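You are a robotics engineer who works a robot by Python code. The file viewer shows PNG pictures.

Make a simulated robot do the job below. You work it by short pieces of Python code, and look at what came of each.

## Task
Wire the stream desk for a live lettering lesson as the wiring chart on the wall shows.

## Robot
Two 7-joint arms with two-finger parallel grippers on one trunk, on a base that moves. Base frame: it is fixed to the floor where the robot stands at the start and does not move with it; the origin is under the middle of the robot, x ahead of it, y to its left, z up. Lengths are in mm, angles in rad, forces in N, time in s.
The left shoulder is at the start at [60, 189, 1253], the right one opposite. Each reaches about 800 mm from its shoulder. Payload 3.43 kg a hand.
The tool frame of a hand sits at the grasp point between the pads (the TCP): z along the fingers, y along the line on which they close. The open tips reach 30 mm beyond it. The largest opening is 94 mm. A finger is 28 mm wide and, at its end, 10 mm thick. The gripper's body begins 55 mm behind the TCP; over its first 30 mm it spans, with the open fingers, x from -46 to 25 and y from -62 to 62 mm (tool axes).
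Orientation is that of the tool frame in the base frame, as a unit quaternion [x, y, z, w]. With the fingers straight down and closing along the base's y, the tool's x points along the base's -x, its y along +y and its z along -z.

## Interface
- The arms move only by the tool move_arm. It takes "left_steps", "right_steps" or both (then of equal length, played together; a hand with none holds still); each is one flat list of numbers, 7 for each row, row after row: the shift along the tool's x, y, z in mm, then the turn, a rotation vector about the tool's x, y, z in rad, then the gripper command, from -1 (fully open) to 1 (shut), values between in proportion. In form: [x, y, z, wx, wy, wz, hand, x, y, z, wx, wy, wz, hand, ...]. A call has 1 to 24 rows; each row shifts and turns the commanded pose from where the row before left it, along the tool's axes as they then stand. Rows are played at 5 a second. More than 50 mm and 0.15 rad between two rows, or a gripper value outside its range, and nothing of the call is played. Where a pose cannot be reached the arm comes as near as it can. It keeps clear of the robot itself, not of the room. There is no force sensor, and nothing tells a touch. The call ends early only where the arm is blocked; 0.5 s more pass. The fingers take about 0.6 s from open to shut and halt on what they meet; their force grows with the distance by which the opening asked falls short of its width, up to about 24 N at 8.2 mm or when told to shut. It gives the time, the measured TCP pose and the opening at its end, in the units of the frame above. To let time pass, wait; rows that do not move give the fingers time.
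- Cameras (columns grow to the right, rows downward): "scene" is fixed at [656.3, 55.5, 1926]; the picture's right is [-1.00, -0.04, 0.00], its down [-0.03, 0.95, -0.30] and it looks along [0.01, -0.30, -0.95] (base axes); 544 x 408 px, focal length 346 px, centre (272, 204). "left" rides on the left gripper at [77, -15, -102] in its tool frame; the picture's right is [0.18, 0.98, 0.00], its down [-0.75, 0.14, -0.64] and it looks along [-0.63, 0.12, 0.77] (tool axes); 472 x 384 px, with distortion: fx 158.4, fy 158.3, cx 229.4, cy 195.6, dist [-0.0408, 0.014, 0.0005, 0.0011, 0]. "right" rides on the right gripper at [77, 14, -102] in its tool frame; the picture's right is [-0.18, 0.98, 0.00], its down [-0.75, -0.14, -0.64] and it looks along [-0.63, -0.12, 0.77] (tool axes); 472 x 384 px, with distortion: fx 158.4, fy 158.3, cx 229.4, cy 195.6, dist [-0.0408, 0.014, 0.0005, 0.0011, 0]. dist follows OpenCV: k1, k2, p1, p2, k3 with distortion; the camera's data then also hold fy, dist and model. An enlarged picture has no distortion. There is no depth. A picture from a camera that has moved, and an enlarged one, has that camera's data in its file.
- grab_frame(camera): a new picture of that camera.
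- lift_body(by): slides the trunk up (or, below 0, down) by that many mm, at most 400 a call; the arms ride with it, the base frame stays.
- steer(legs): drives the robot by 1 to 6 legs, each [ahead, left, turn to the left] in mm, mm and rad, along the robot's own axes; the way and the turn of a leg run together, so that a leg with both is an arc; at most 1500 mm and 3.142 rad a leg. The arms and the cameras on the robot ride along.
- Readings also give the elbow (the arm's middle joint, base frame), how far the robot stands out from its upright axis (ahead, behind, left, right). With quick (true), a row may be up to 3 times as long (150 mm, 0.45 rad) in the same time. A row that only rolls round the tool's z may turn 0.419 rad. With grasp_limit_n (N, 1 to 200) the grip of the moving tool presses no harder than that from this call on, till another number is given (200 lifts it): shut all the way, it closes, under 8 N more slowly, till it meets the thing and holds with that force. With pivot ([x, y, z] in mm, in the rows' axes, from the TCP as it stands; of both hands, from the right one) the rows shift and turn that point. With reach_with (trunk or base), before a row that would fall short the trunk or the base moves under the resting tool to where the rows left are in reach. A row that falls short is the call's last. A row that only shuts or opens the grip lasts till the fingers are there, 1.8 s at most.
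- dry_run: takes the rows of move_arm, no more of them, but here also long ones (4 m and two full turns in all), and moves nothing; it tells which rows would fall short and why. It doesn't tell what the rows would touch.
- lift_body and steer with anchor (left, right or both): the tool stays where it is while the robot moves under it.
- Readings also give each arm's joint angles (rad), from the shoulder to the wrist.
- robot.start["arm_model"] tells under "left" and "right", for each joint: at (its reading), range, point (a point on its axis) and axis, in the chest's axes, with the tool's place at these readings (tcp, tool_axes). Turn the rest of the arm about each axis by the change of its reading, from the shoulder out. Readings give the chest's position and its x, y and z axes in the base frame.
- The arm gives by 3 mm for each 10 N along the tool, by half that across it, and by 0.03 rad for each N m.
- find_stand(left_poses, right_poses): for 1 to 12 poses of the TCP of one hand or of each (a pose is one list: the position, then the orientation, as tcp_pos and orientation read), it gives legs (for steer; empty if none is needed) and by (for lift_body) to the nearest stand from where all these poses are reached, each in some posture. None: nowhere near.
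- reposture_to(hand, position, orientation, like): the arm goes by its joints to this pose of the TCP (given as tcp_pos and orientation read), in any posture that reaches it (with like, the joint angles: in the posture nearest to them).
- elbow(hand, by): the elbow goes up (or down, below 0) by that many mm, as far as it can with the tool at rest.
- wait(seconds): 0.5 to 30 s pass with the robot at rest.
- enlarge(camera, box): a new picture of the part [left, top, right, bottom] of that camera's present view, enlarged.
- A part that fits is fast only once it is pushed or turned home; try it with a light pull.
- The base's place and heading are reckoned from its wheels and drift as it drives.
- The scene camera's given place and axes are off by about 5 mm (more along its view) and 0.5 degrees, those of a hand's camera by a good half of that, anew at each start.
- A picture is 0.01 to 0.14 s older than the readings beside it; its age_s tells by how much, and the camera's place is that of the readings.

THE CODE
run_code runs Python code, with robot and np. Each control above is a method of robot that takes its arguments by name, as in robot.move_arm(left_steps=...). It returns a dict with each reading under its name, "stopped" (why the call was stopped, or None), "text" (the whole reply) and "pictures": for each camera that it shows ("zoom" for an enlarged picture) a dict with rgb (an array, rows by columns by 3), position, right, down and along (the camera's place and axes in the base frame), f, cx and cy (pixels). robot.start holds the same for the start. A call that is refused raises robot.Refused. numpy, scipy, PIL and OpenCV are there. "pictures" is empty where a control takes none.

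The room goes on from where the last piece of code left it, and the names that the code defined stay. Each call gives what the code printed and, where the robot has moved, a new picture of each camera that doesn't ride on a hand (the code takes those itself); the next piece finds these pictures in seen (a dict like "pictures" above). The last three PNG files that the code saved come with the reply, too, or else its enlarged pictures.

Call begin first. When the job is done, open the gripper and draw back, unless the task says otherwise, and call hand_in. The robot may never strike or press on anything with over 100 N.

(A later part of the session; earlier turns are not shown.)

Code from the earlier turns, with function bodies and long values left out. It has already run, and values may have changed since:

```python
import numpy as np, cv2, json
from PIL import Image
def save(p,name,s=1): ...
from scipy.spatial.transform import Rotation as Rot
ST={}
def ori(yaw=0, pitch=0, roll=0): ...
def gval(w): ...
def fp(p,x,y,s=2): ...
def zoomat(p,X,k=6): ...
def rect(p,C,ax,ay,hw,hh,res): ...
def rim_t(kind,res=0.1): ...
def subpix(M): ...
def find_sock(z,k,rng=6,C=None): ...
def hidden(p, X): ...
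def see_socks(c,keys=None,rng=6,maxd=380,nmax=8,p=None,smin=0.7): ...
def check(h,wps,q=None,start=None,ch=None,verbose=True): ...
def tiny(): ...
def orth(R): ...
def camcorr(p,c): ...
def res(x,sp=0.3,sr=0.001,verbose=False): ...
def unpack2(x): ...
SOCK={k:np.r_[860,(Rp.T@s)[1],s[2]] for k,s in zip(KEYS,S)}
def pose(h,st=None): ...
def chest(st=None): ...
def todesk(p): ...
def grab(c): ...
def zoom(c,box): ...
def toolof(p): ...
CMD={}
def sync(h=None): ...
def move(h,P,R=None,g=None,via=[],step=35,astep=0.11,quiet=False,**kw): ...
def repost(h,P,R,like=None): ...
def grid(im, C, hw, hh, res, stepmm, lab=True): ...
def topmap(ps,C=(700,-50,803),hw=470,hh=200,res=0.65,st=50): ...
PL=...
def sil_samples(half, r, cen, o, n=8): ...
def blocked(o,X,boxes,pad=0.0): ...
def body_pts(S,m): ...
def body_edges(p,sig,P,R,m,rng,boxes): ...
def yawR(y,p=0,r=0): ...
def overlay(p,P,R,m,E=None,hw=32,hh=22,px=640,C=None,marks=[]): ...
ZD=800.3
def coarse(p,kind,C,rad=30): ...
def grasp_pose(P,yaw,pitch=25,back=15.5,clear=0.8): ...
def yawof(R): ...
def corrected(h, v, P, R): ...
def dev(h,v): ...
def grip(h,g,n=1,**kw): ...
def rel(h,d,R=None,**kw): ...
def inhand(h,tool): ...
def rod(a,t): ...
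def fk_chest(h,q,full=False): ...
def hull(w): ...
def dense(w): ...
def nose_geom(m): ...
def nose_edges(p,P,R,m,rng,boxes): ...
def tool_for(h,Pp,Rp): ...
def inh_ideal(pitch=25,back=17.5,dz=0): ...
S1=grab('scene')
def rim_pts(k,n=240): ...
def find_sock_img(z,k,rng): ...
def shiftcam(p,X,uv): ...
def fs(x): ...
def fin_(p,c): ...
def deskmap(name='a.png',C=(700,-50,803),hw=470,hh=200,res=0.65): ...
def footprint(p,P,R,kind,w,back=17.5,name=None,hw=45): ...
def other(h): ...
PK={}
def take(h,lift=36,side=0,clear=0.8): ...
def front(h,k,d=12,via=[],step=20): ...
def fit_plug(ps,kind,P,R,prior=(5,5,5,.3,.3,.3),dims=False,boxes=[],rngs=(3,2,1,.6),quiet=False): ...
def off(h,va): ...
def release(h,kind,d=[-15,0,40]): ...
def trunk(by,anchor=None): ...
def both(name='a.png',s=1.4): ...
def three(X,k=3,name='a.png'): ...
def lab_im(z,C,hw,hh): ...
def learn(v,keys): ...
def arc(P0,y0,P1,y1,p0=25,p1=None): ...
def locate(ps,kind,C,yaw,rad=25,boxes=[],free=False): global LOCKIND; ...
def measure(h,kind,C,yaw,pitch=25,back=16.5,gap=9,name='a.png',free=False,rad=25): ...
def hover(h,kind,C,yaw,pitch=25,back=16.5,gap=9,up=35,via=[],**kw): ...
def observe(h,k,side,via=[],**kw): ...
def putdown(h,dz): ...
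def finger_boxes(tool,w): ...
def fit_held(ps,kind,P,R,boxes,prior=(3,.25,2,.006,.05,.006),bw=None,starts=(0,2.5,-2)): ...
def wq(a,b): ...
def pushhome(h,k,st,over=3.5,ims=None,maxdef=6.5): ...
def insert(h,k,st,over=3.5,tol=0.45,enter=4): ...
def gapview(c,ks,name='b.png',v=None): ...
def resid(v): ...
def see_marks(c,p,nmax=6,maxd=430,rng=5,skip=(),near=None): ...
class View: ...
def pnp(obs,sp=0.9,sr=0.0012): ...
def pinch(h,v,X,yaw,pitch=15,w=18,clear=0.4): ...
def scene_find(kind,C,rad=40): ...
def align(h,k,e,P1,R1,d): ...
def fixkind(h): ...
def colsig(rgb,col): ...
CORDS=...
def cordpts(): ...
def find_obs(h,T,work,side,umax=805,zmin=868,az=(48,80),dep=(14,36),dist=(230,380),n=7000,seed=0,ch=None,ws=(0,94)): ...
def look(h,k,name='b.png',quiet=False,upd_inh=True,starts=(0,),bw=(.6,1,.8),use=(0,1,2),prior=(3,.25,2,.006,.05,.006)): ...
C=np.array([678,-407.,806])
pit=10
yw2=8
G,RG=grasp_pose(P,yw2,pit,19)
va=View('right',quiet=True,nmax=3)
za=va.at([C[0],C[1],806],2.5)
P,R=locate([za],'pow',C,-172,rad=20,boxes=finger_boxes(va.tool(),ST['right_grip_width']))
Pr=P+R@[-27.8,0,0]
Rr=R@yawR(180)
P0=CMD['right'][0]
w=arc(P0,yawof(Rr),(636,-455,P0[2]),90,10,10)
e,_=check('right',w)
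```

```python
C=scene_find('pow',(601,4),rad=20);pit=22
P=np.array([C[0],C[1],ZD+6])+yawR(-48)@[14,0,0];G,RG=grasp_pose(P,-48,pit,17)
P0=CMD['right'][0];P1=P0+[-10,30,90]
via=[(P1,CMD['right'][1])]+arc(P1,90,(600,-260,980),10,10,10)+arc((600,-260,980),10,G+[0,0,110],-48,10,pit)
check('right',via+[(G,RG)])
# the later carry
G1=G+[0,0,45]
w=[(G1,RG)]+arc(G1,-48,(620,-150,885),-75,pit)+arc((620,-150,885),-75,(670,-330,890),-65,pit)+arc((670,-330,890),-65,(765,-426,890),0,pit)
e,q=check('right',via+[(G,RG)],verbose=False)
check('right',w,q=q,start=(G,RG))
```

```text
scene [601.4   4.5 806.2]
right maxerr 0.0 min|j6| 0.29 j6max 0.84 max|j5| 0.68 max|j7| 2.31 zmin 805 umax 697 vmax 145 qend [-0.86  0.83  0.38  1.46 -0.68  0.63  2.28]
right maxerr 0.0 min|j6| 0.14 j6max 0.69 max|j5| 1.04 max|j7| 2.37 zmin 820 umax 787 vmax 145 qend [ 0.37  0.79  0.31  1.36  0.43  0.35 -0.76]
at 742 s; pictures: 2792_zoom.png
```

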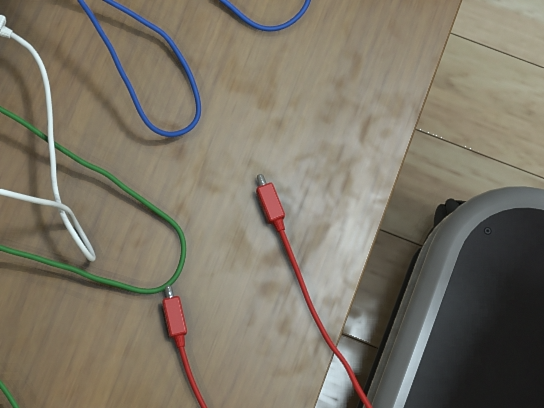

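```python
hover('right','pow',C,-48,pitch=22,back=17,gap=10,via=via,rad=20)
```

```text
right maxerr 0.0 min|j6| 0.29 j6max 0.84 max|j5| 0.68 max|j7| 2.31 zmin 805 umax 697 vmax 145 qend [-0.86  0.83  0.38  1.46 -0.68  0.63  2.28]
right err [-1.1  2.3 -2.8] [ 0.1  0.1 -0.1] q [-0.86  0.74  0.38  1.51 -0.65  0.67  2.23] w 37.2
pow at [611.5  -6.4 806.1] ypr [-49.    0.1  -0.5] score 44
at 751 s; pictures: scene, a.png
```

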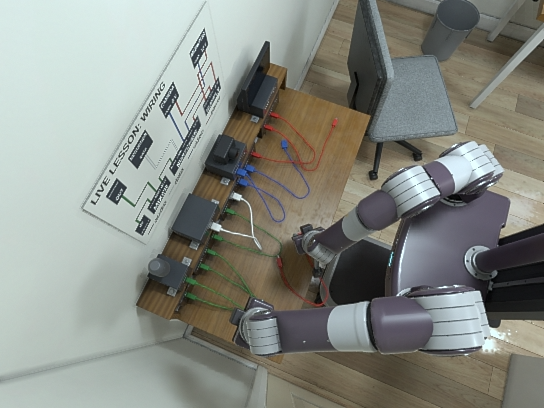

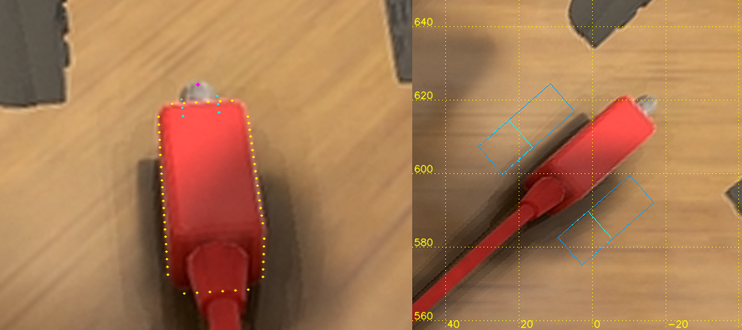

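```python
take('right',lift=0);fixkind('right')
rel('right',[0,0,35],step=10,quiet=True)
P0=CMD['right'][0];y0=yawof(PK['right']['R'])
w=arc(P0,y0,(635,-70,875),-58,22)+arc((635,-70,875),-58,(645,-150,878),-66,22)
e,_=check('right',w);assert e<3
move('right',*w[-1],via=w[:-1],step=10,astep=0.06)
zoomat(S1,[600,0,803],2.6);
```

```text
right width 22.9
to go [ 1.7  0.2 -1.6]
right width 12.1
pow
right maxerr 0.0 min|j6| 0.59 j6max 0.67 max|j5| 0.74 max|j7| 2.24 zmin 841 umax 705 vmax 133 qend [-0.45  0.63  0.43  1.63 -0.74  0.59  2.24]
right err [-0.9  2.2 -1.3] [ 0.1  0.1 -0.3] q [-0.45  0.6   0.47  1.61 -0.74  0.59  2.24] w 12.1
at 759 s; pictures: scene, 2806_zoom.png
```

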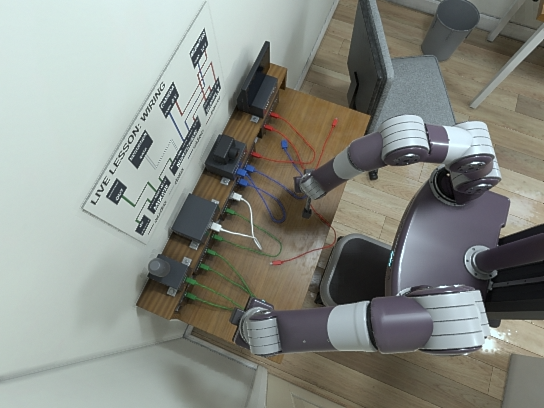

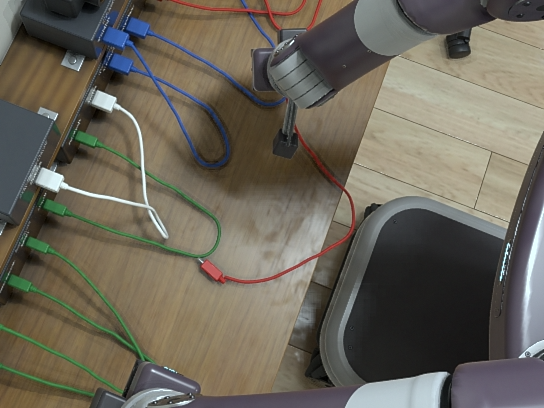

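```python
P0=CMD['right'][0]
w=arc(P0,-66,(675,-270,880),-70,22)
e,_=check('right',w);assert e<3
move('right',*w[-1],via=w[:-1],step=10,astep=0.06)
zoomat(S1,[600,-40,803],2.6);
```

```text
right maxerr 0.0 min|j6| 0.51 j6max 0.58 max|j5| 0.83 max|j7| 2.23 zmin 852 umax 735 vmax -22 qend [-0.14  0.63  0.42  1.64 -0.83  0.51  2.1 ]
right err [-0.6  2.5 -2.5] [-0.2  0.2 -0.1] q [-0.14  0.6   0.46  1.62 -0.83  0.52  2.09] w 12.1
at 762 s; pictures: scene, 2809_zoom.png
```

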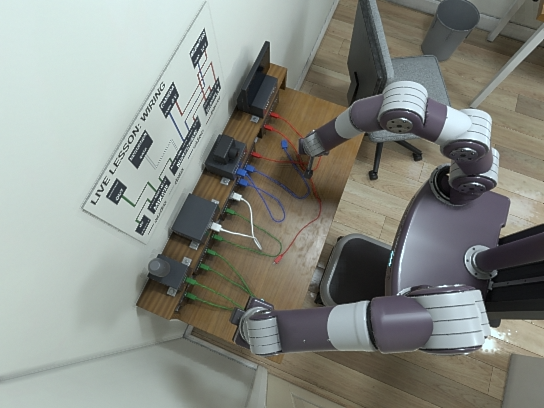

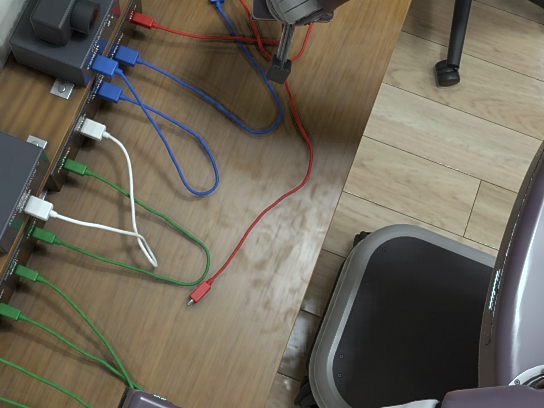

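```python
trunk(-70,anchor='right')
k='sup8'
P0=CMD['right'][0]
w=arc(P0,-70,(680,-390,880),-60,22)+arc((680,-390,880),-60,(765,-426,882),0,22)
e,q=check('right',w);assert e<3
Tt=tool_for('right',SOCK[k]-[22,0,0],np.eye(3));check('right',[Tt,(Tt[0]+[25,0,0],Tt[1])],q=q,start=w[-1])
move('right',*w[-1],via=w[:-1],step=10,astep=0.06)
zoomat(S1,[660,-200,803],2.4);
```

```text
chest [ 198.  -60. 1054.] L [ 650.  298. 1040.] R [ 675. -271.  883.]
right maxerr 0.0 min|j6| 0.28 j6max 0.59 max|j5| 0.75 max|j7| 1.87 zmin 852 umax 787 vmax -142 qend [ 0.37  0.7   0.26  1.39  0.33  0.45 -0.66]
right maxerr 0.0 min|j6| 0.48 j6max 0.64 max|j5| 0.30 max|j7| 0.62 zmin 840 umax 857 vmax -364 qend [ 0.32  0.94  0.25  0.96  0.21  0.64 -0.48]
right err [-0.5  1.1  0.1] [-0.1  0.2  0.2] q [ 0.37  0.78  0.07  1.53  0.36  0.42 -0.7 ] w 12.1
at 771 s; pictures: scene, 2814_zoom.png
```

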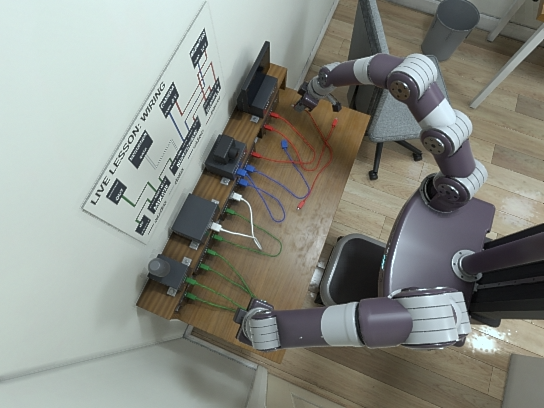

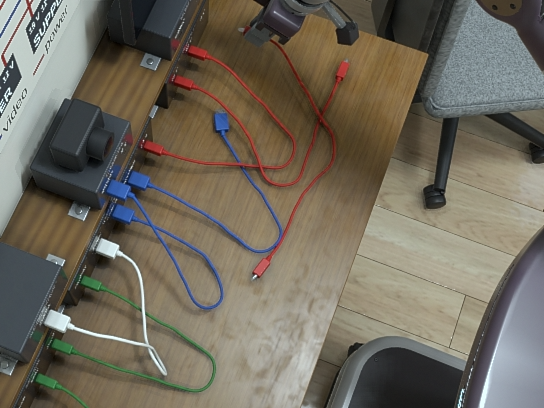

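```python
front('right',k,d=12,step=10)
Tt2=tool_for('right',SOCK[k]-[20,0,0],np.eye(3))
o=find_obs('left',SOCK[k]-[10,0,0],Tt2,+1,zmin=880,az=(45,70),dep=(18,40))
yw=yawof(-o[1]);pt=np.degrees(np.arccos(-o[1][2,2]))
wl=[((660,260,1030),ori(0,20))]+arc((660,260,1030),0,(700,-100,1010),yw*.8,20,pt)+[(o[0]+[0,15,35],o[1]),o[:2]]
check('left',wl)
```

```text
right maxerr 0.0 min|j6| 0.46 j6max 0.55 max|j5| 0.32 max|j7| 0.63 zmin 840 umax 832 vmax -364 qend [ 0.34  0.85  0.25  1.14  0.25  0.55 -0.55]
right err [-1.2  0.8  0.8] [-0.1 -0.   0. ] q [ 0.34  0.96  0.    1.3   0.27  0.52 -0.56] w 12.1
obs [ 746. -257.  965.] yaw/pitch [-84.  49.] w 0 az/dep/L [ 65.  22. 350.] q [-0.44  0.81  0.27  1.02  1.06  0.82 -1.68]
left maxerr 0.0 min|j6| 0.45 j6max 0.86 max|j5| 1.35 max|j7| 2.03 zmin 945 umax 805 vmax 340 qend [-0.44  0.81  0.28  1.02  1.06  0.82 -1.68]
at 773 s; pictures: scene
```

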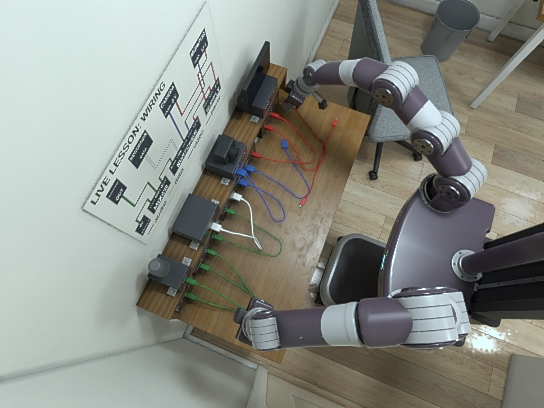

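```python
move('left',o[0],o[1],g=gval(o[2]),via=wl[:-1])
st=look('right',k,starts=(0,2,-2))
```

```text
left err [ 3.2 -0.2  1.6] [-0.1 -0.2  0.4] q [-0.44  0.76  0.39  0.96  1.06  0.82 -1.68] w 0.2
right pnp ['sup12*', 'sup19*'] [-0.5 -1.5 -0.5  0.5  0.  -0. ] res 0.03
left pnp ['sup8', 'sup12*', 'mon19', 'sup19*', 'monV'] [-0.4 -0.3 -0.3  0.6 -0.6 -0.5] res 0.08
held: shift [-0.86 -0.05 -0.47] turn [ 0.   1.4 -0.1] n [6, 6, 11] [0, 7, 10] tip-sock [-11.79  -1.92  -1.9 ] ypr [-0.1  1.3  0.2] gap 21.8
at 778 s; pictures: scene, b.png
```

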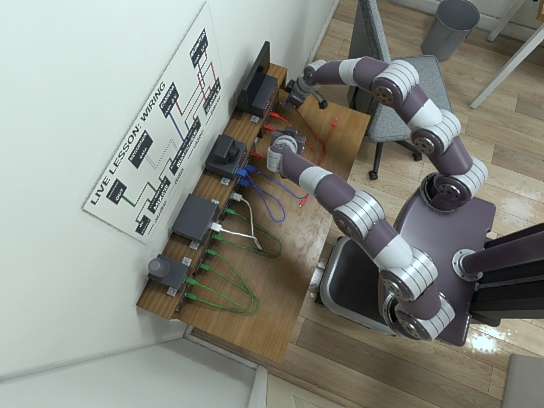

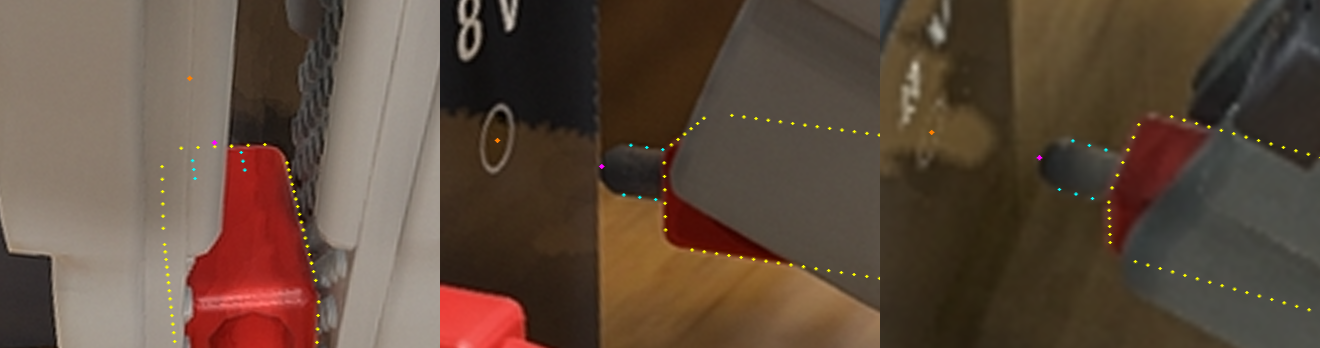

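```python
def insert2(h,k,st,tol=0.45,enter=4,maxdef=6.0):
    e,P1,R1,va,vb=st
    for i in range(5):
        if max(abs(e[1]),abs(e[2]))<tol+.07*i and -4.6<e[0]<-1.5 and np.linalg.norm(Rot.from_matrix(R1).as_rotvec())<.025: break
        align(h,k,e,P1,R1,3.0);e,P1,R1,va,vb=look(h,k,quiet=True)
    else: raise RuntimeError('not aligned')
    im0=np.array(Image.open('b.png'));o0=off(h,va);PK[h]['o0']=o0
    if max(abs(e[1:]))>.25: rel(h,[0.7,-e[1]*.6,-e[2]*.6],quiet=True);e[0]+=.7
    rel(h,[-e[0]+enter,0,0],step=2,quiet=True);st=look(h,k,quiet=True);df=off(h,st[3])-o0;print('defl',np.round(df,1))
    if st[0][0]<1.2: save(np.vstack([im0,np.array(Image.open('b.png'))]),'b.png');raise RuntimeError('nose did not enter')
    for i in range(8):
        rel(h,[2.2,0,-0.1],step=1.5,quiet=True);x0=st[0][0];st=look(h,k,quiet=True);df=off(h,st[3])-o0;print('defl',np.round(df,1))
        if 860-st[1][0]<1.0: break
        if df[0]<-maxdef or st[0][0]-x0<0.3: save(np.vstack([im0,np.array(Image.open('b.png'))]),'b.png');raise RuntimeError('stuck')
    pushhome(h,k,st,over=max(3.5,-df[0]+0.6),ims=[im0],maxdef=7)
insert2('right',k,st)
```

```text
held: shift [ 0.31 -0.13 -0.19] turn [ 0.  -0.4 -0.1] n [6, 6, 11] [0, 6, 13] tip-sock [-3.37  1.41  0.2 ] ypr [-0.2 -0.1 -0. ] gap 13.4
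held: shift [-0.16  0.08 -0.01] turn [ 0.  -0.1  0.1] n [5, 5, 12] [0, 6, 12] tip-sock [-3.39  0.56  0.92] ypr [-0.  -0.1 -0.1] gap 13.4
held: shift [-0.03  0.1   0.05] turn [0.  0.3 0.1] n [5, 5, 12] [0, 6, 10] tip-sock [-3.1   0.36 -0.09] ypr [ 0.   0.1 -0.1] gap 13.1
held: shift [-0.03  0.07 -0.4 ] turn [-0.  -1.2  0. ] n [5, 6, 12] [0, 1, 11] tip-sock [2.64 0.31 0.57] ypr [ 0.1 -0.9 -0.1] gap 7.4
defl [-1.2  0.2  0.5]
held: shift [-0.08  0.09  0.06] turn [-0.   0.1  0. ] n [5, 6, 11] [0, 0, 8] tip-sock [3.95 0.39 0.56] ypr [ 0.3 -1.1 -0.1] gap 6.0
defl [-2.1  0.1  0.5]
held: shift [-0.18  0.04  0.35] turn [-0.   0.4  0. ] n [5, 4, 11] [0, 0, 7] tip-sock [4.57 0.4  0.61] ypr [ 0.3 -0.4 -0.1] gap 5.4
defl [-3.4  0.2  0.6]
held: shift [-0.14  0.05 -0.04] turn [-0.   0.2  0. ] n [5, 4, 11] [0, 0, 5] tip-sock [5.39 0.43 0.58] ypr [ 0.2 -0.2 -0.1] gap 4.6
defl [-4.6  0.3  0.9]
held: shift [0.01 0.09 0.17] turn [-0.  -0.1  0. ] n [5, 3, 2] [0, 0, 0] tip-sock [9.49 0.51 0.58] ypr [ 0.3 -0.4  0. ] gap 0.5
defl [-2.8  0.2  0.7]
held: shift [0.02 0.09 0.2 ] turn [-0.  -0.1  0. ] n [5, 3, 2] [0, 0, 0] tip-sock [9.56 0.52 0.56] ypr [ 0.3 -0.4  0.1] gap 0.4
defl -3.9
held: shift [0.03 0.14 0.02] turn [-0.   0.3  0.1] n [4, 3, 3] [0, 0, 0] tip-sock [9.19 0.41 0.6 ] ypr [ 0.1 -0.6 -0.3] gap 0.8
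pull defl 0.8
sup8 HOME
at 787 s; pictures: scene, b.png
```

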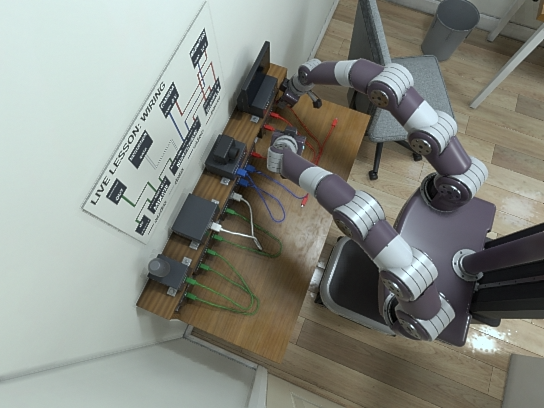

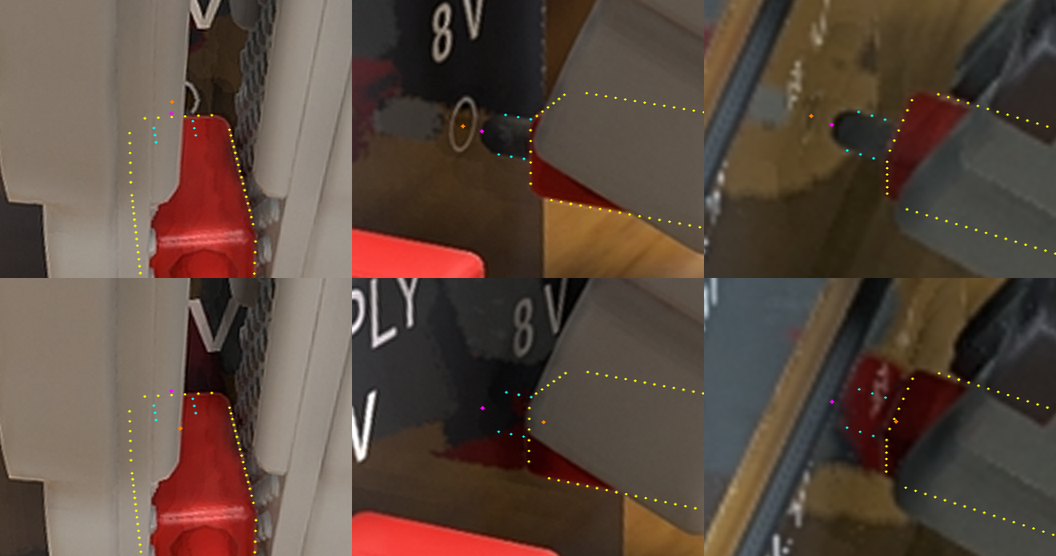

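```python
rel('right',[2.3,0,0],step=1.2,quiet=True);st=look('right',k,quiet=True);print(off('right',st[3])-PK['right']['o0'])
rel('right',[-2.0,0,0],step=1.2,quiet=True)
release('right','pow')
gapview('left',['sup8','sup12','sup19'])
```

```text
held: shift [0.03 0.15 0.05] turn [-0.   0.3  0.1] n [5, 3, 2] [0, 0, 0] tip-sock [9.31 0.45 0.57] ypr [ 0.2 -0.3 -0.3] gap 0.7
[-2.512  0.254  0.783]
right width 25.1
at 790 s; pictures: scene, b.png
```

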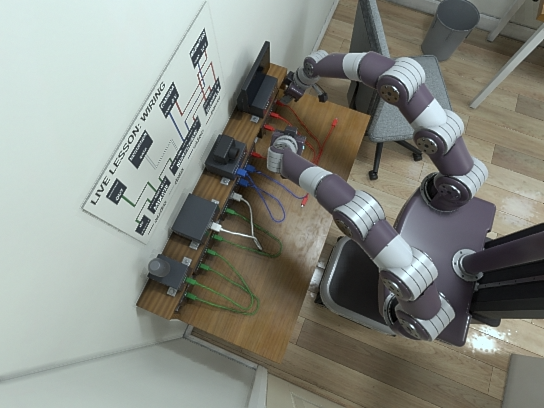

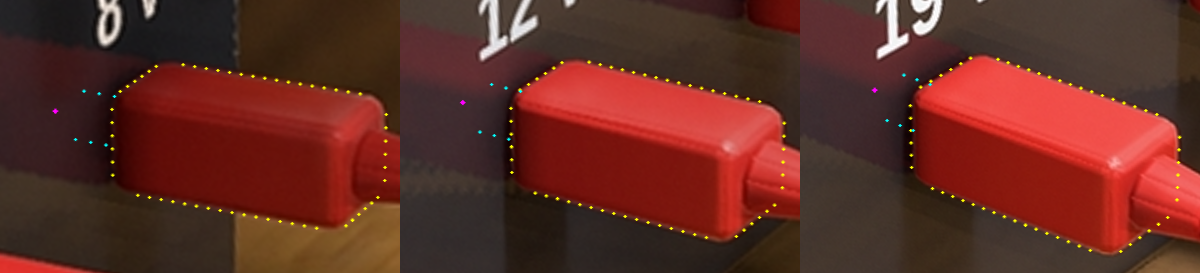

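```python
wr=[((770,-430,950),ori(0,20)),((590,-440,1030),ori(0,10))]
check('right',wr);move('right',*wr[-1],via=wr[:-1])
vr=View('right',quiet=True);
Pl=CMD['left'][0]
wl=[(Pl+[-30,60,40],CMD['left'][1])]+arc(Pl+[-30,60,40],yw,(650,300,1040),0,pt,15)
e,_=check('left',wl);assert e<10;move('left',*wl[-1],via=wl[:-1])
z=zoomat(S1,[890,-370,980],3.5);save(z['rgb'],'b.png',1.5)
deskmap(C=(690,-200,803),hw=330,hh=195,res=0.55)
```

```text
right maxerr 0.0 min|j6| 0.60 j6max 0.83 max|j5| 0.24 max|j7| 0.64 zmin 891 umax 827 vmax -366 qend [ 0.55  0.18  0.12  1.86  0.13  0.83 -0.64]
right err [-0.7  2.2  2.5] [-0.1  0.2  0.1] q [ 0.55  0.23  0.03  1.9   0.13  0.83 -0.64] w 25.1
left maxerr 0.0 min|j6| 0.55 j6max 0.86 max|j5| 1.10 max|j7| 1.80 zmin 950 umax 796 vmax 362 qend [ 0.49  0.26  0.1   1.74  0.16  0.82 -0.57]
left err [0.9 1.2 1.1] [ 0.  -0.2 -0. ] q [ 0.48  0.14  0.32  1.61  0.16  0.85 -0.56] w 0.2
at 797 s; pictures: scene, b.png, a.png
```

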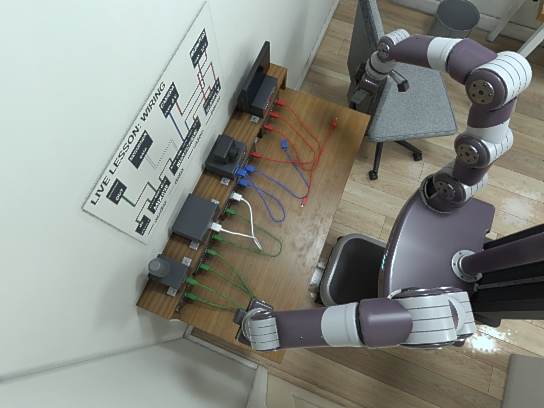

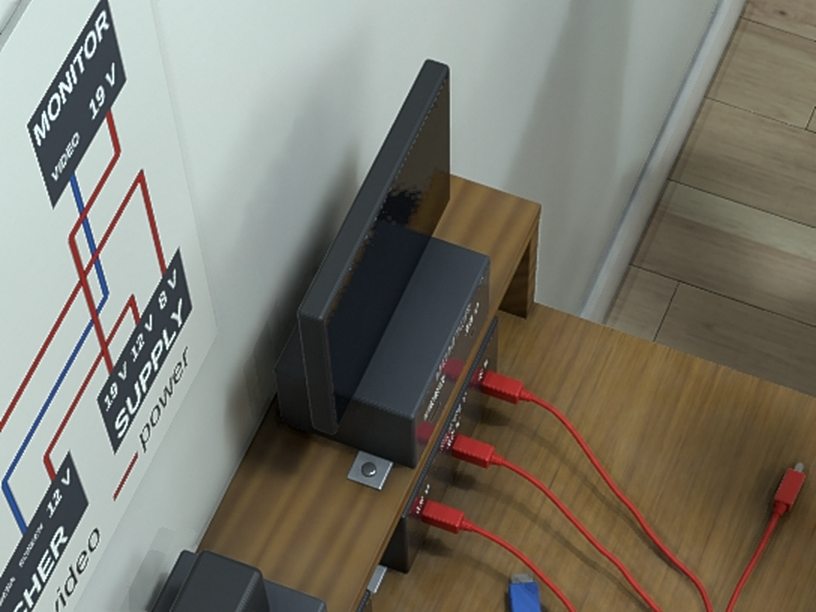

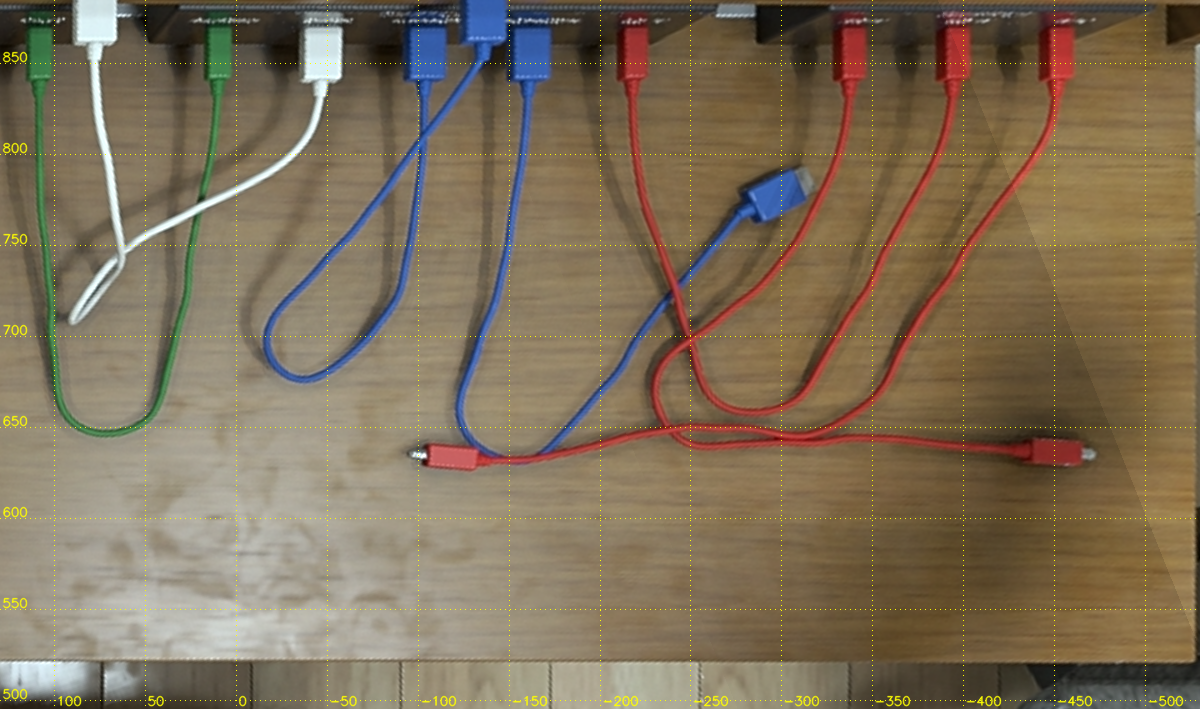

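```python
trunk(80)
C=scene_find('pow',(637,-448),rad=20);pit=20
P=np.array([C[0],C[1],ZD+6])+yawR(-92)@[14,0,0];G,RG=grasp_pose(P,-92,pit,17)
via=arc(CMD['right'][0],0,G+[0,0,110],-92,10,pit)
e,q=check('right',via+[(G,RG)])
w=[(G+[0,0,60],RG)]+arc(G+[0,0,60],-92,(700,-430,940),-45,pit)+arc((700,-430,940),-45,(770,-403,955),0,pit)
check('right',w,q=q,start=(G,RG))
hover('right','pow',C,-92,pitch=pit,back=17.5,gap=10,via=via,rad=20)
```

```text
chest [ 198.  -61. 1131.] L [ 650.  298. 1119.] R [ 590. -441. 1107.]
scene [ 636.1 -445.8  806.2]
right maxerr 0.0 min|j6| 0.43 j6max 0.81 max|j5| 0.90 max|j7| 2.16 zmin 805 umax 700 vmax -291 qend [ 0.27  0.76  0.48  1.53 -0.9   0.43  2.16]
right maxerr 0.0 min|j6| 0.31 j6max 0.50 max|j5| 0.87 max|j7| 2.12 zmin 820 umax 794 vmax -287 qend [ 0.32  0.71  0.27  1.37  0.25  0.47 -0.53]
right maxerr 0.0 min|j6| 0.43 j6max 0.81 max|j5| 0.90 max|j7| 2.16 zmin 805 umax 700 vmax -291 qend [ 0.27  0.76  0.48  1.53 -0.9   0.43  2.16]
right err [-1.2 -1.  -1.6] [ 0.   0.1 -0.3] q [ 0.27  0.67  0.45  1.59 -0.82  0.47  2.06] w 37.0
pow at [ 636.1 -461.4  806.2] ypr [-94.   -0.1  -0.5] score 42
at 803 s; pictures: scene, a.png
```

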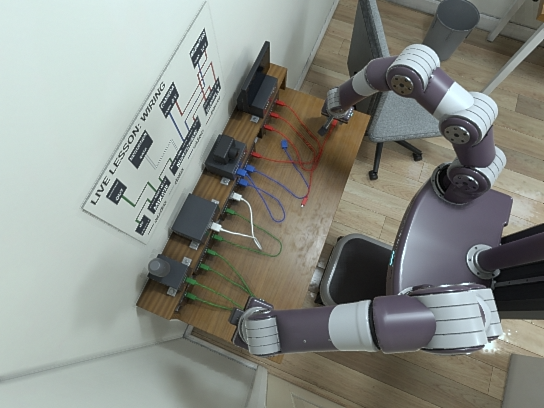

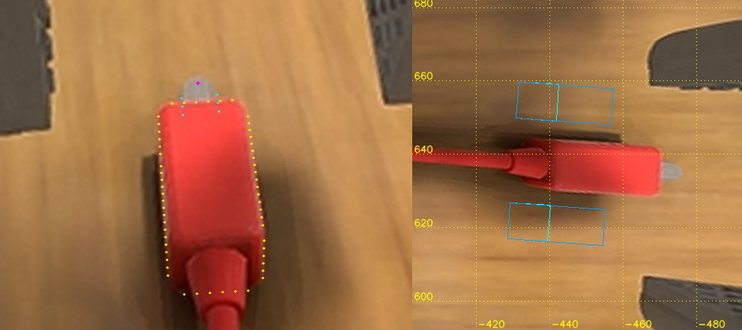

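```python
take('right',lift=0);fixkind('right')
rel('right',[0,0,55],step=10,quiet=True)
P0=CMD['right'][0];y0=yawof(PK['right']['R'])
w=arc(P0,y0,(695,-445,940),-45,20)+arc((695,-445,940),-45,(770,-410,953),0,20)
e,_=check('right',w);assert e<3
move('right',*w[-1],via=w[:-1],step=10,astep=0.07)
zoomat(S1,[690,-280,803],2.6);
```

```text
right width 22.6
to go [ 1.1  0.  -3.3]
right width 11.9
pow
right maxerr 0.0 min|j6| 0.30 j6max 0.50 max|j5| 0.78 max|j7| 1.98 zmin 862 umax 794 vmax -292 qend [ 0.33  0.72  0.27  1.36  0.26  0.48 -0.55]
right err [-1.9  1.1 -0.4] [0.1 0.  0.2] q [ 0.33  0.82  0.05  1.5   0.26  0.45 -0.56] w 11.9
at 814 s; pictures: scene, 3023_zoom.png
```

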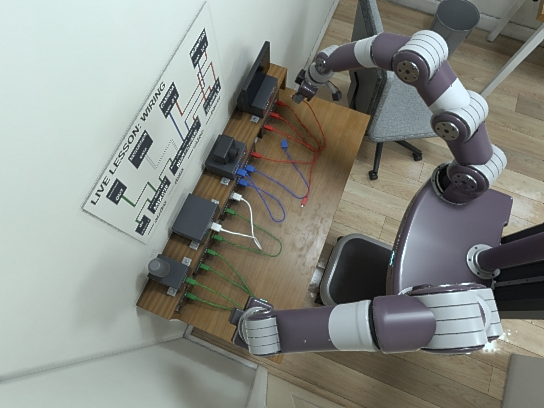

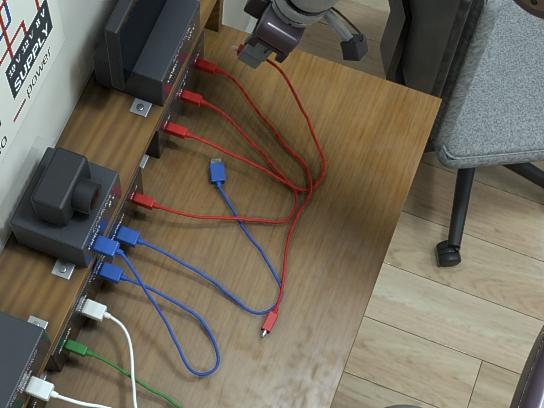

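```python
k='mon19'
trunk(-30,anchor='right')
front('right',k,d=12,step=10)
Tt2=tool_for('right',SOCK[k]-[20,0,0],np.eye(3))
o=find_obs('left',SOCK[k]-[10,0,0],Tt2,+1,zmin=900,az=(50,75),dep=(10,36))
yw=yawof(-o[1]);pt=np.degrees(np.arccos(-o[1][2,2]))
wl=[((660,260,1080),ori(0,20))]+arc((660,260,1080),0,(700,-90,1060),yw*.8,20,pt)+[(o[0]+[0,15,25],o[1]),o[:2]]
check('left',wl)
```

```text
chest [ 199.  -62. 1104.] L [ 649.  298. 1089.] R [ 772. -412.  955.]
right maxerr 0.0 min|j6| 0.58 j6max 0.64 max|j5| 0.20 max|j7| 0.47 zmin 925 umax 835 vmax -341 qend [ 0.29  0.8   0.21  1.17  0.17  0.64 -0.43]
right err [ 1.   0.8 -0. ] [ 0.  -0.1 -0.1] q [ 0.29  0.91 -0.03  1.32  0.18  0.61 -0.44] w 11.9
obs [ 703. -230.  976.] yaw/pitch [-90.  42.] w 0 az/dep/L [ 61.  12. 349.] q [-0.45  0.67  0.46  1.08  0.96  0.82 -1.76]
left maxerr 0.0 min|j6| 0.52 j6max 0.83 max|j5| 1.03 max|j7| 1.81 zmin 954 umax 766 vmax 341 qend [-0.45  0.75  0.28  1.22  0.98  0.8  -1.8 ]
at 817 s; pictures: scene
```

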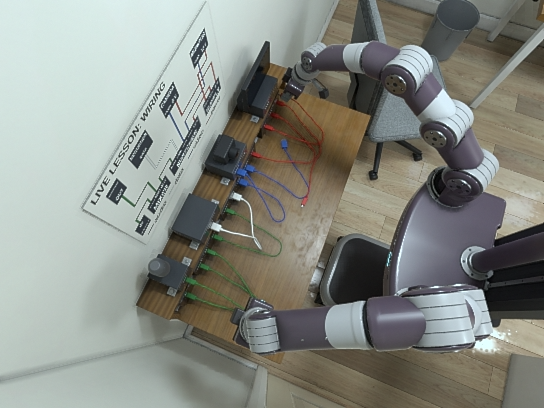

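```python
move('left',o[0],o[1],g=gval(o[2]),via=wl[:-1])
st=look('right',k,starts=(0,2,-2))
```

```text
left err [2.8 0.2 0.7] [-0.4  0.1  0.1] q [-0.45  0.64  0.54  1.03  0.94  0.82 -1.74] w 0.2
right pnp ['monV', 'sup12*', 'sup8*', 'sup19*', 'sw12*'] [-1.2 -1.2  0.8  0.3  0.4 -0.4] res 0.05
left pnp ['mon19', 'monV', 'sup8*', 'sup12*', 'sup19*'] [-0.1 -0.3  0.7 -0.1 -0.2 -0.6] res 0.06
held: shift [-0.89 -0.03 -0.24] turn [ 0.   1.3 -0.1] n [5, 8, 11] [0, 7, 14] tip-sock [-13.11  -1.57  -2.12] ypr [0.1 1.3 0.3] gap 23.1
at 822 s; pictures: scene, b.png
```

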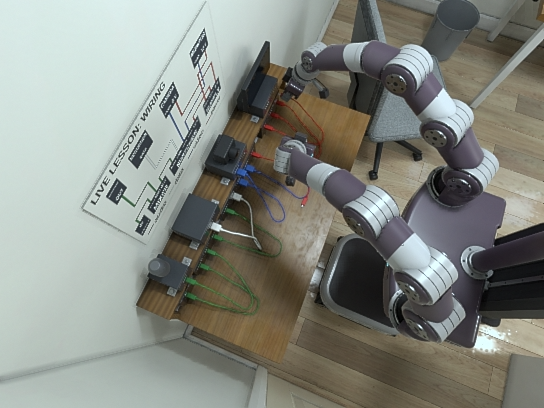

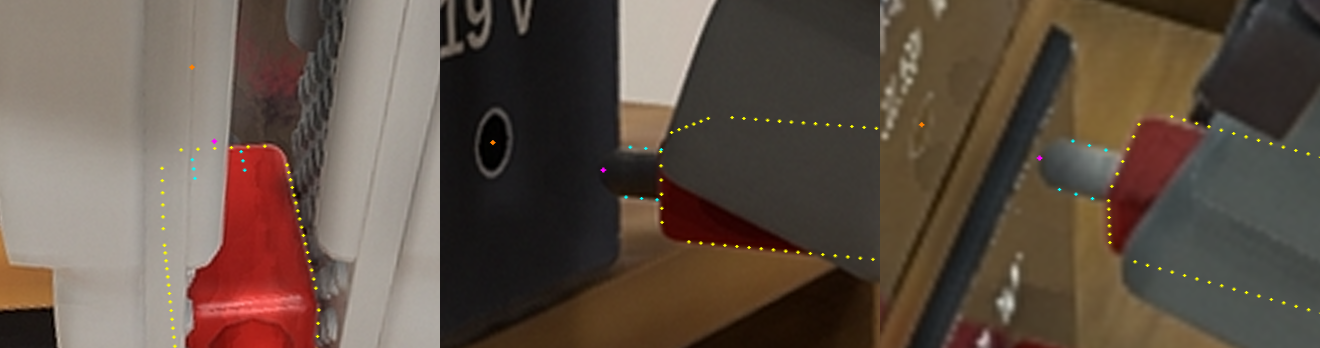

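```python
insert2('right',k,st)
```

```text
held: shift [ 0.28  0.01 -0.11] turn [-0.  -0.3  0. ] n [5, 8, 12] [0, 2, 15] tip-sock [-2.7   2.23  0.6 ] ypr [ 0.2 -0.1 -0.2] gap 12.7
held: shift [-0.14 -0.07  0.08] turn [-0.   0.1 -0. ] n [4, 8, 11] [0, 2, 15] tip-sock [-3.78  1.33  0.26] ypr [ 0.1 -0.  -0.2] gap 13.8
held: shift [ 0.11 -0.   -0.08] turn [-0.  -0.2 -0. ] n [5, 8, 11] [0, 2, 15] tip-sock [-2.54  0.39 -0.  ] ypr [ 0.2 -0.2 -0.2] gap 12.5
held: shift [-0.03  0.05 -0.28] turn [ 0.  -0.5  0. ] n [4, 8, 11] [0, 1, 13] tip-sock [2.15 0.25 0.17] ypr [ 0.3 -0.8 -0.2] gap 7.9
defl [-1.8 -0.   0.2]
held: shift [0.16 0.09 0.22] turn [-0.   0.5  0.1] n [5, 8, 12] [0, 1, 9] tip-sock [3.61 0.28 0.17] ypr [ 0.3 -0.2  0.1] gap 6.4
defl [-2.7 -0.2  0.4]
held: shift [-0.15  0.03 -0.04] turn [-0.  -0.4  0. ] n [5, 8, 11] [0, 1, 7] tip-sock [4.48 0.29 0.3 ] ypr [ 0.2 -0.4  0.1] gap 5.5
defl [-3.7 -0.   0.6]
held: shift [ 0.08 -0.01  0.12] turn [-0.   1.3  0. ] n [6, 8, 8] [0, 0, 2] tip-sock [ 5.79  0.2  -0.18] ypr [0.1 1.  0.1] gap 4.2
defl [-4.6 -0.   0.8]
held: shift [ 0.02  0.04 -0.  ] turn [-0.   0.1  0. ] n [6, 6, 0] [0, 0, 0] tip-sock [ 9.92  0.29 -0.25] ypr [ 0.1  1.  -0. ] gap 0.1
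defl [-2.8  0.   0.8]
held: shift [ 0.02  0.04 -0.01] turn [-0.   0.1  0. ] n [6, 6, 0] [0, 0, 0] tip-sock [ 9.9   0.28 -0.22] ypr [0.1 1.  0. ] gap 0.1
defl -3.6
held: shift [ 0.01  0.03 -0.  ] turn [-0.   0.1  0. ] n [5, 6, 1] [0, 0, 0] tip-sock [ 9.95  0.29 -0.17] ypr [ 0.1  0.3 -0.1] gap 0.1
pull defl 1.3
mon19 HOME
at 830 s; pictures: scene, b.png
```

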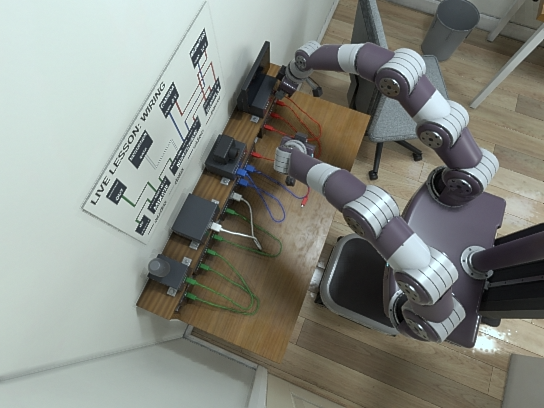

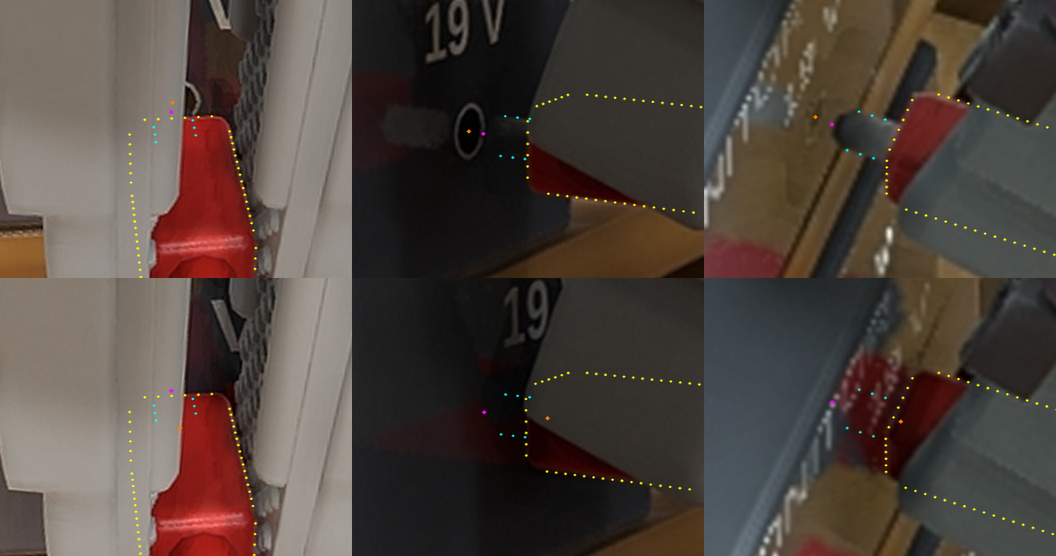

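```python
release('right','pow')
gapview('left',['mon19','sup8','sup19'])
wr=[((770,-410,1035),ori(0,18)),((600,-440,1070),ori(0,10))]
check('right',wr);move('right',*wr[-1],via=wr[:-1])
Pl=CMD['left'][0]
wl=[(Pl+[-10,50,50],CMD['left'][1])]+arc(Pl+[-10,50,50],yw,(650,300,1080),0,pt,15)
e,_=check('left',wl);assert e<10;move('left',*wl[-1],via=wl[:-1])
deskmap(C=(720,-250,803),hw=250,hh=150,res=0.42)
```

```text
right width 25.0
right maxerr 0.0 min|j6| 0.73 j6max 0.82 max|j5| 0.16 max|j7| 0.63 zmin 976 umax 829 vmax -343 qend [ 0.53  0.21  0.14  1.83  0.12  0.82 -0.63]
right err [ 0.2  0.5 -1.6] [-0.4  0.2 -0.2] q [ 0.54  0.26  0.02  1.89  0.14  0.82 -0.64] w 25.0
left maxerr 0.0 min|j6| 0.56 j6max 0.88 max|j5| 0.95 max|j7| 1.80 zmin 966 umax 761 vmax 362 qend [ 0.49  0.27  0.11  1.76  0.17  0.78 -0.58]
left err [-1.   0.3  0. ] [-0.1 -0.1  0.4] q [ 0.49  0.11  0.41  1.57  0.16  0.82 -0.58] w 0.2
at 838 s; pictures: scene, b.png, a.png
```

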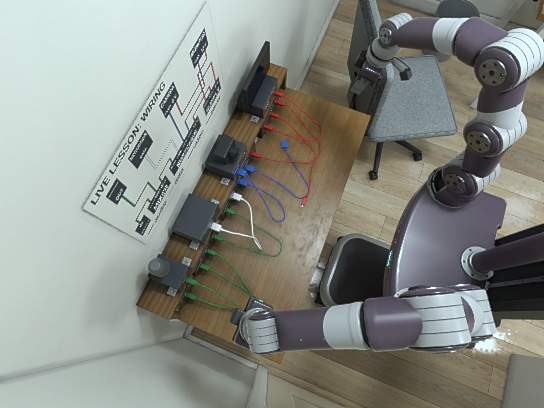

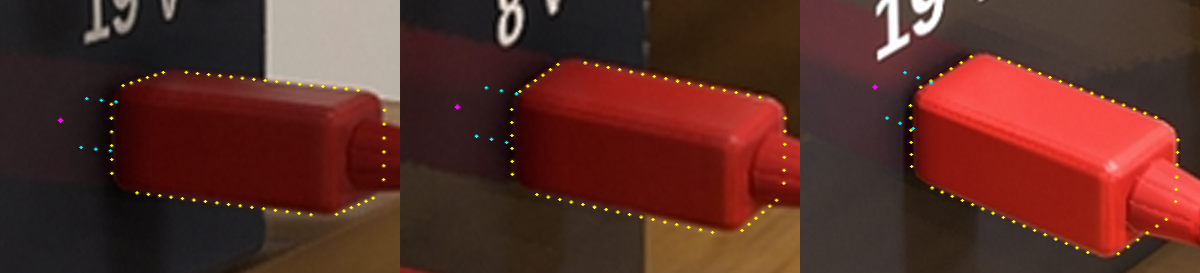

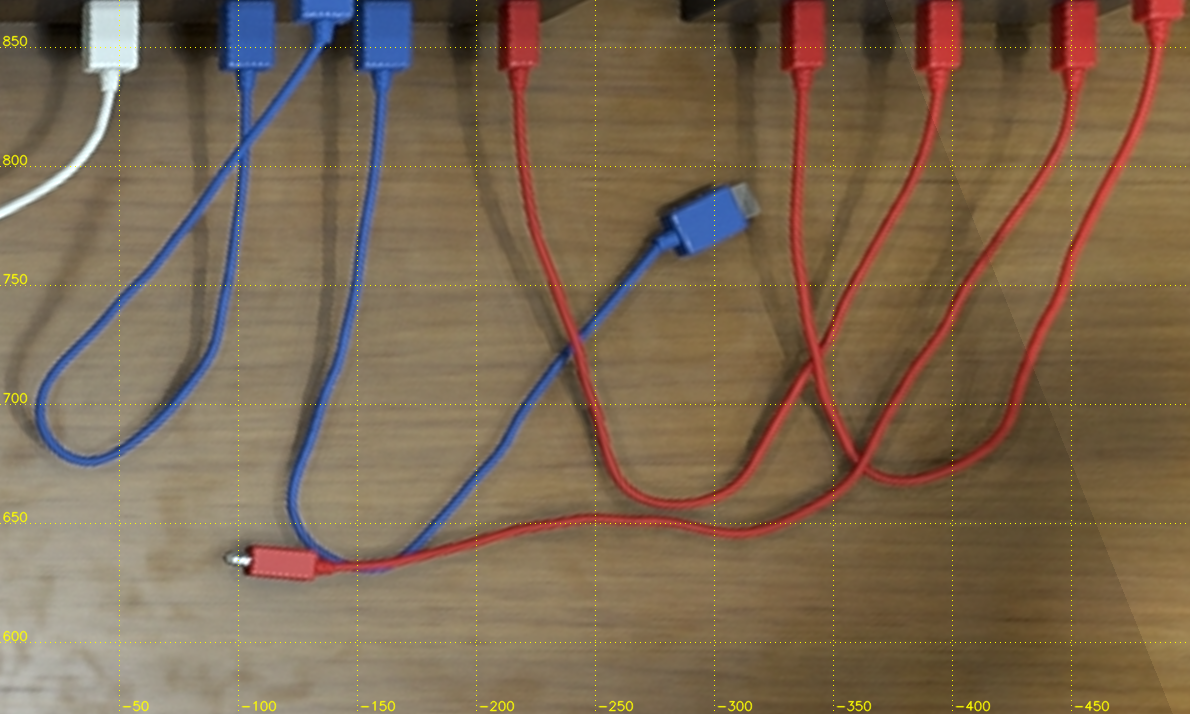

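```python
CORDS.append(np.array([[822,-403,926],[770,-402,905],[720,-395,865],[685,-390,830]]))
trunk(30)
C=scene_find('vid',(777,-295),rad=20);pit=18
P=np.array([C[0],C[1],ZD+6])+yawR(-60)@[14,0,0];G,RG=grasp_pose(P,-60,pit,17.5)
via=arc(CMD['right'][0],0,(720,-275,990),-60,10,pit)+[(G+[-5,0,90],RG)]
e,q=check('right',via+[(G,RG)])
w=[(G+[-10,0,70],RG)]+arc(G+[-10,0,70],-60,(775,-330,953),0,pit)
check('right',w,q=q,start=(G,RG))
```

```text
chest [ 197.  -62. 1132.] L [ 652.  300. 1110.] R [ 600. -439. 1101.]
scene [ 776.1 -293.5  806.2]
right maxerr 0.0 min|j6| 0.56 j6max 0.80 max|j5| 0.54 max|j7| 1.54 zmin 805 umax 828 vmax -139 qend [-0.06  0.98  0.36  1.16 -0.54  0.56  1.54]
right maxerr 0.0 min|j6| 0.42 j6max 0.63 max|j5| 0.53 max|j7| 1.53 zmin 822 umax 826 vmax -146 qend [ 0.16  0.69  0.28  1.4   0.12  0.47 -0.27]
at 839 s; pictures: scene, 3233_zoom.png
```

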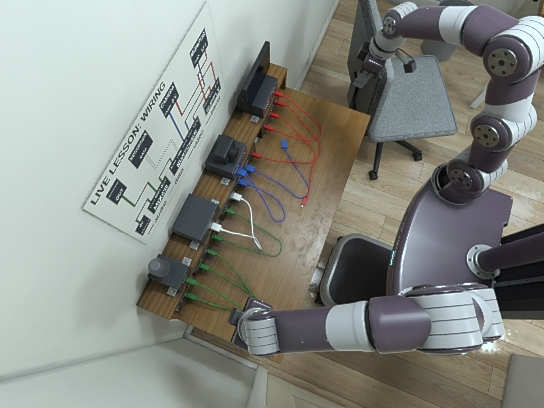

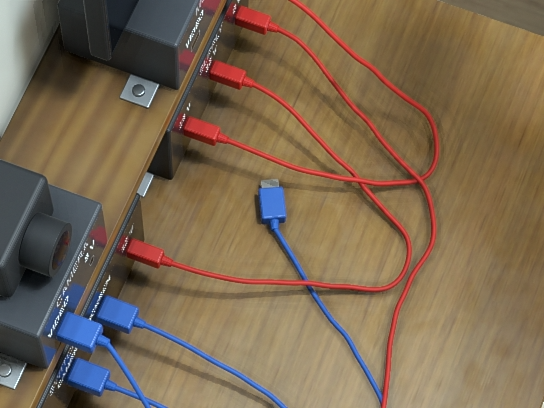

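```python
hover('right','vid',C,-60,pitch=pit,back=17.5,gap=8,via=via,rad=20,up=42)
```

```text
right maxerr 0.0 min|j6| 0.56 j6max 0.80 max|j5| 0.54 max|j7| 1.54 zmin 805 umax 828 vmax -139 qend [-0.06  0.98  0.35  1.16 -0.54  0.56  1.54]
right err [-1.7  0.2  1.7] [-0.1  0.2 -0.2] q [-0.06  0.95  0.19  1.33 -0.52  0.58  1.52] w 41.8
vid at [ 782.5 -305.7  806. ] ypr [-62.4   0.6   0.1] score 27
at 843 s; pictures: scene, a.png
```

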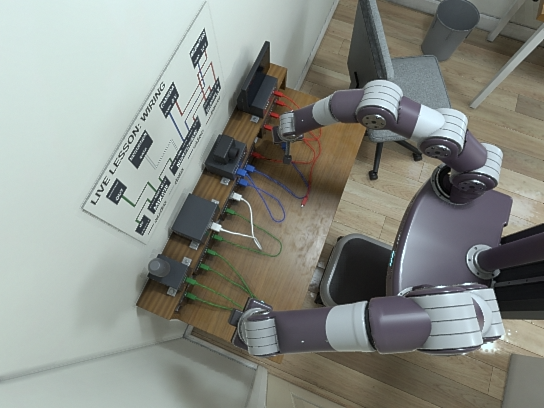

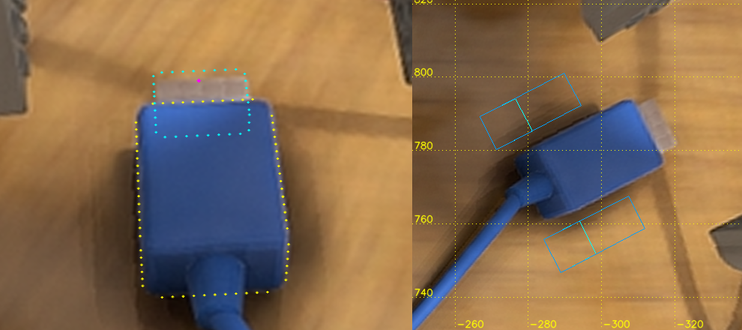

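```python
take('right',lift=0)
rel('right',[-4,6,40],step=8,quiet=True)
P0=CMD['right'][0];y0=yawof(PK['right']['R'])
w=arc(P0,y0,(765,-295,925),-35,18)+arc((765,-295,925),-35,(785,-330,953),0,18)
e,_=check('right',w);assert e<3
move('right',*w[-1],via=w[:-1],step=8,astep=0.06)
zoomat(S1,[710,-230,820],2.8);
```

```text
right width 28.1
to go [ 0.8  0.  -3.4]
right width 19.1
right maxerr 0.0 min|j6| 0.43 j6max 0.59 max|j5| 0.51 max|j7| 1.50 zmin 852 umax 824 vmax -143 qend [ 0.16  0.71  0.27  1.36  0.11  0.49 -0.26]
right err [0.2 0.4 0.3] [ 0.1  0.2 -0.1] q [ 0.16  0.78  0.11  1.47  0.12  0.46 -0.27] w 19.1
at 853 s; pictures: scene, 3244_zoom.png, 3249_zoom.png
```

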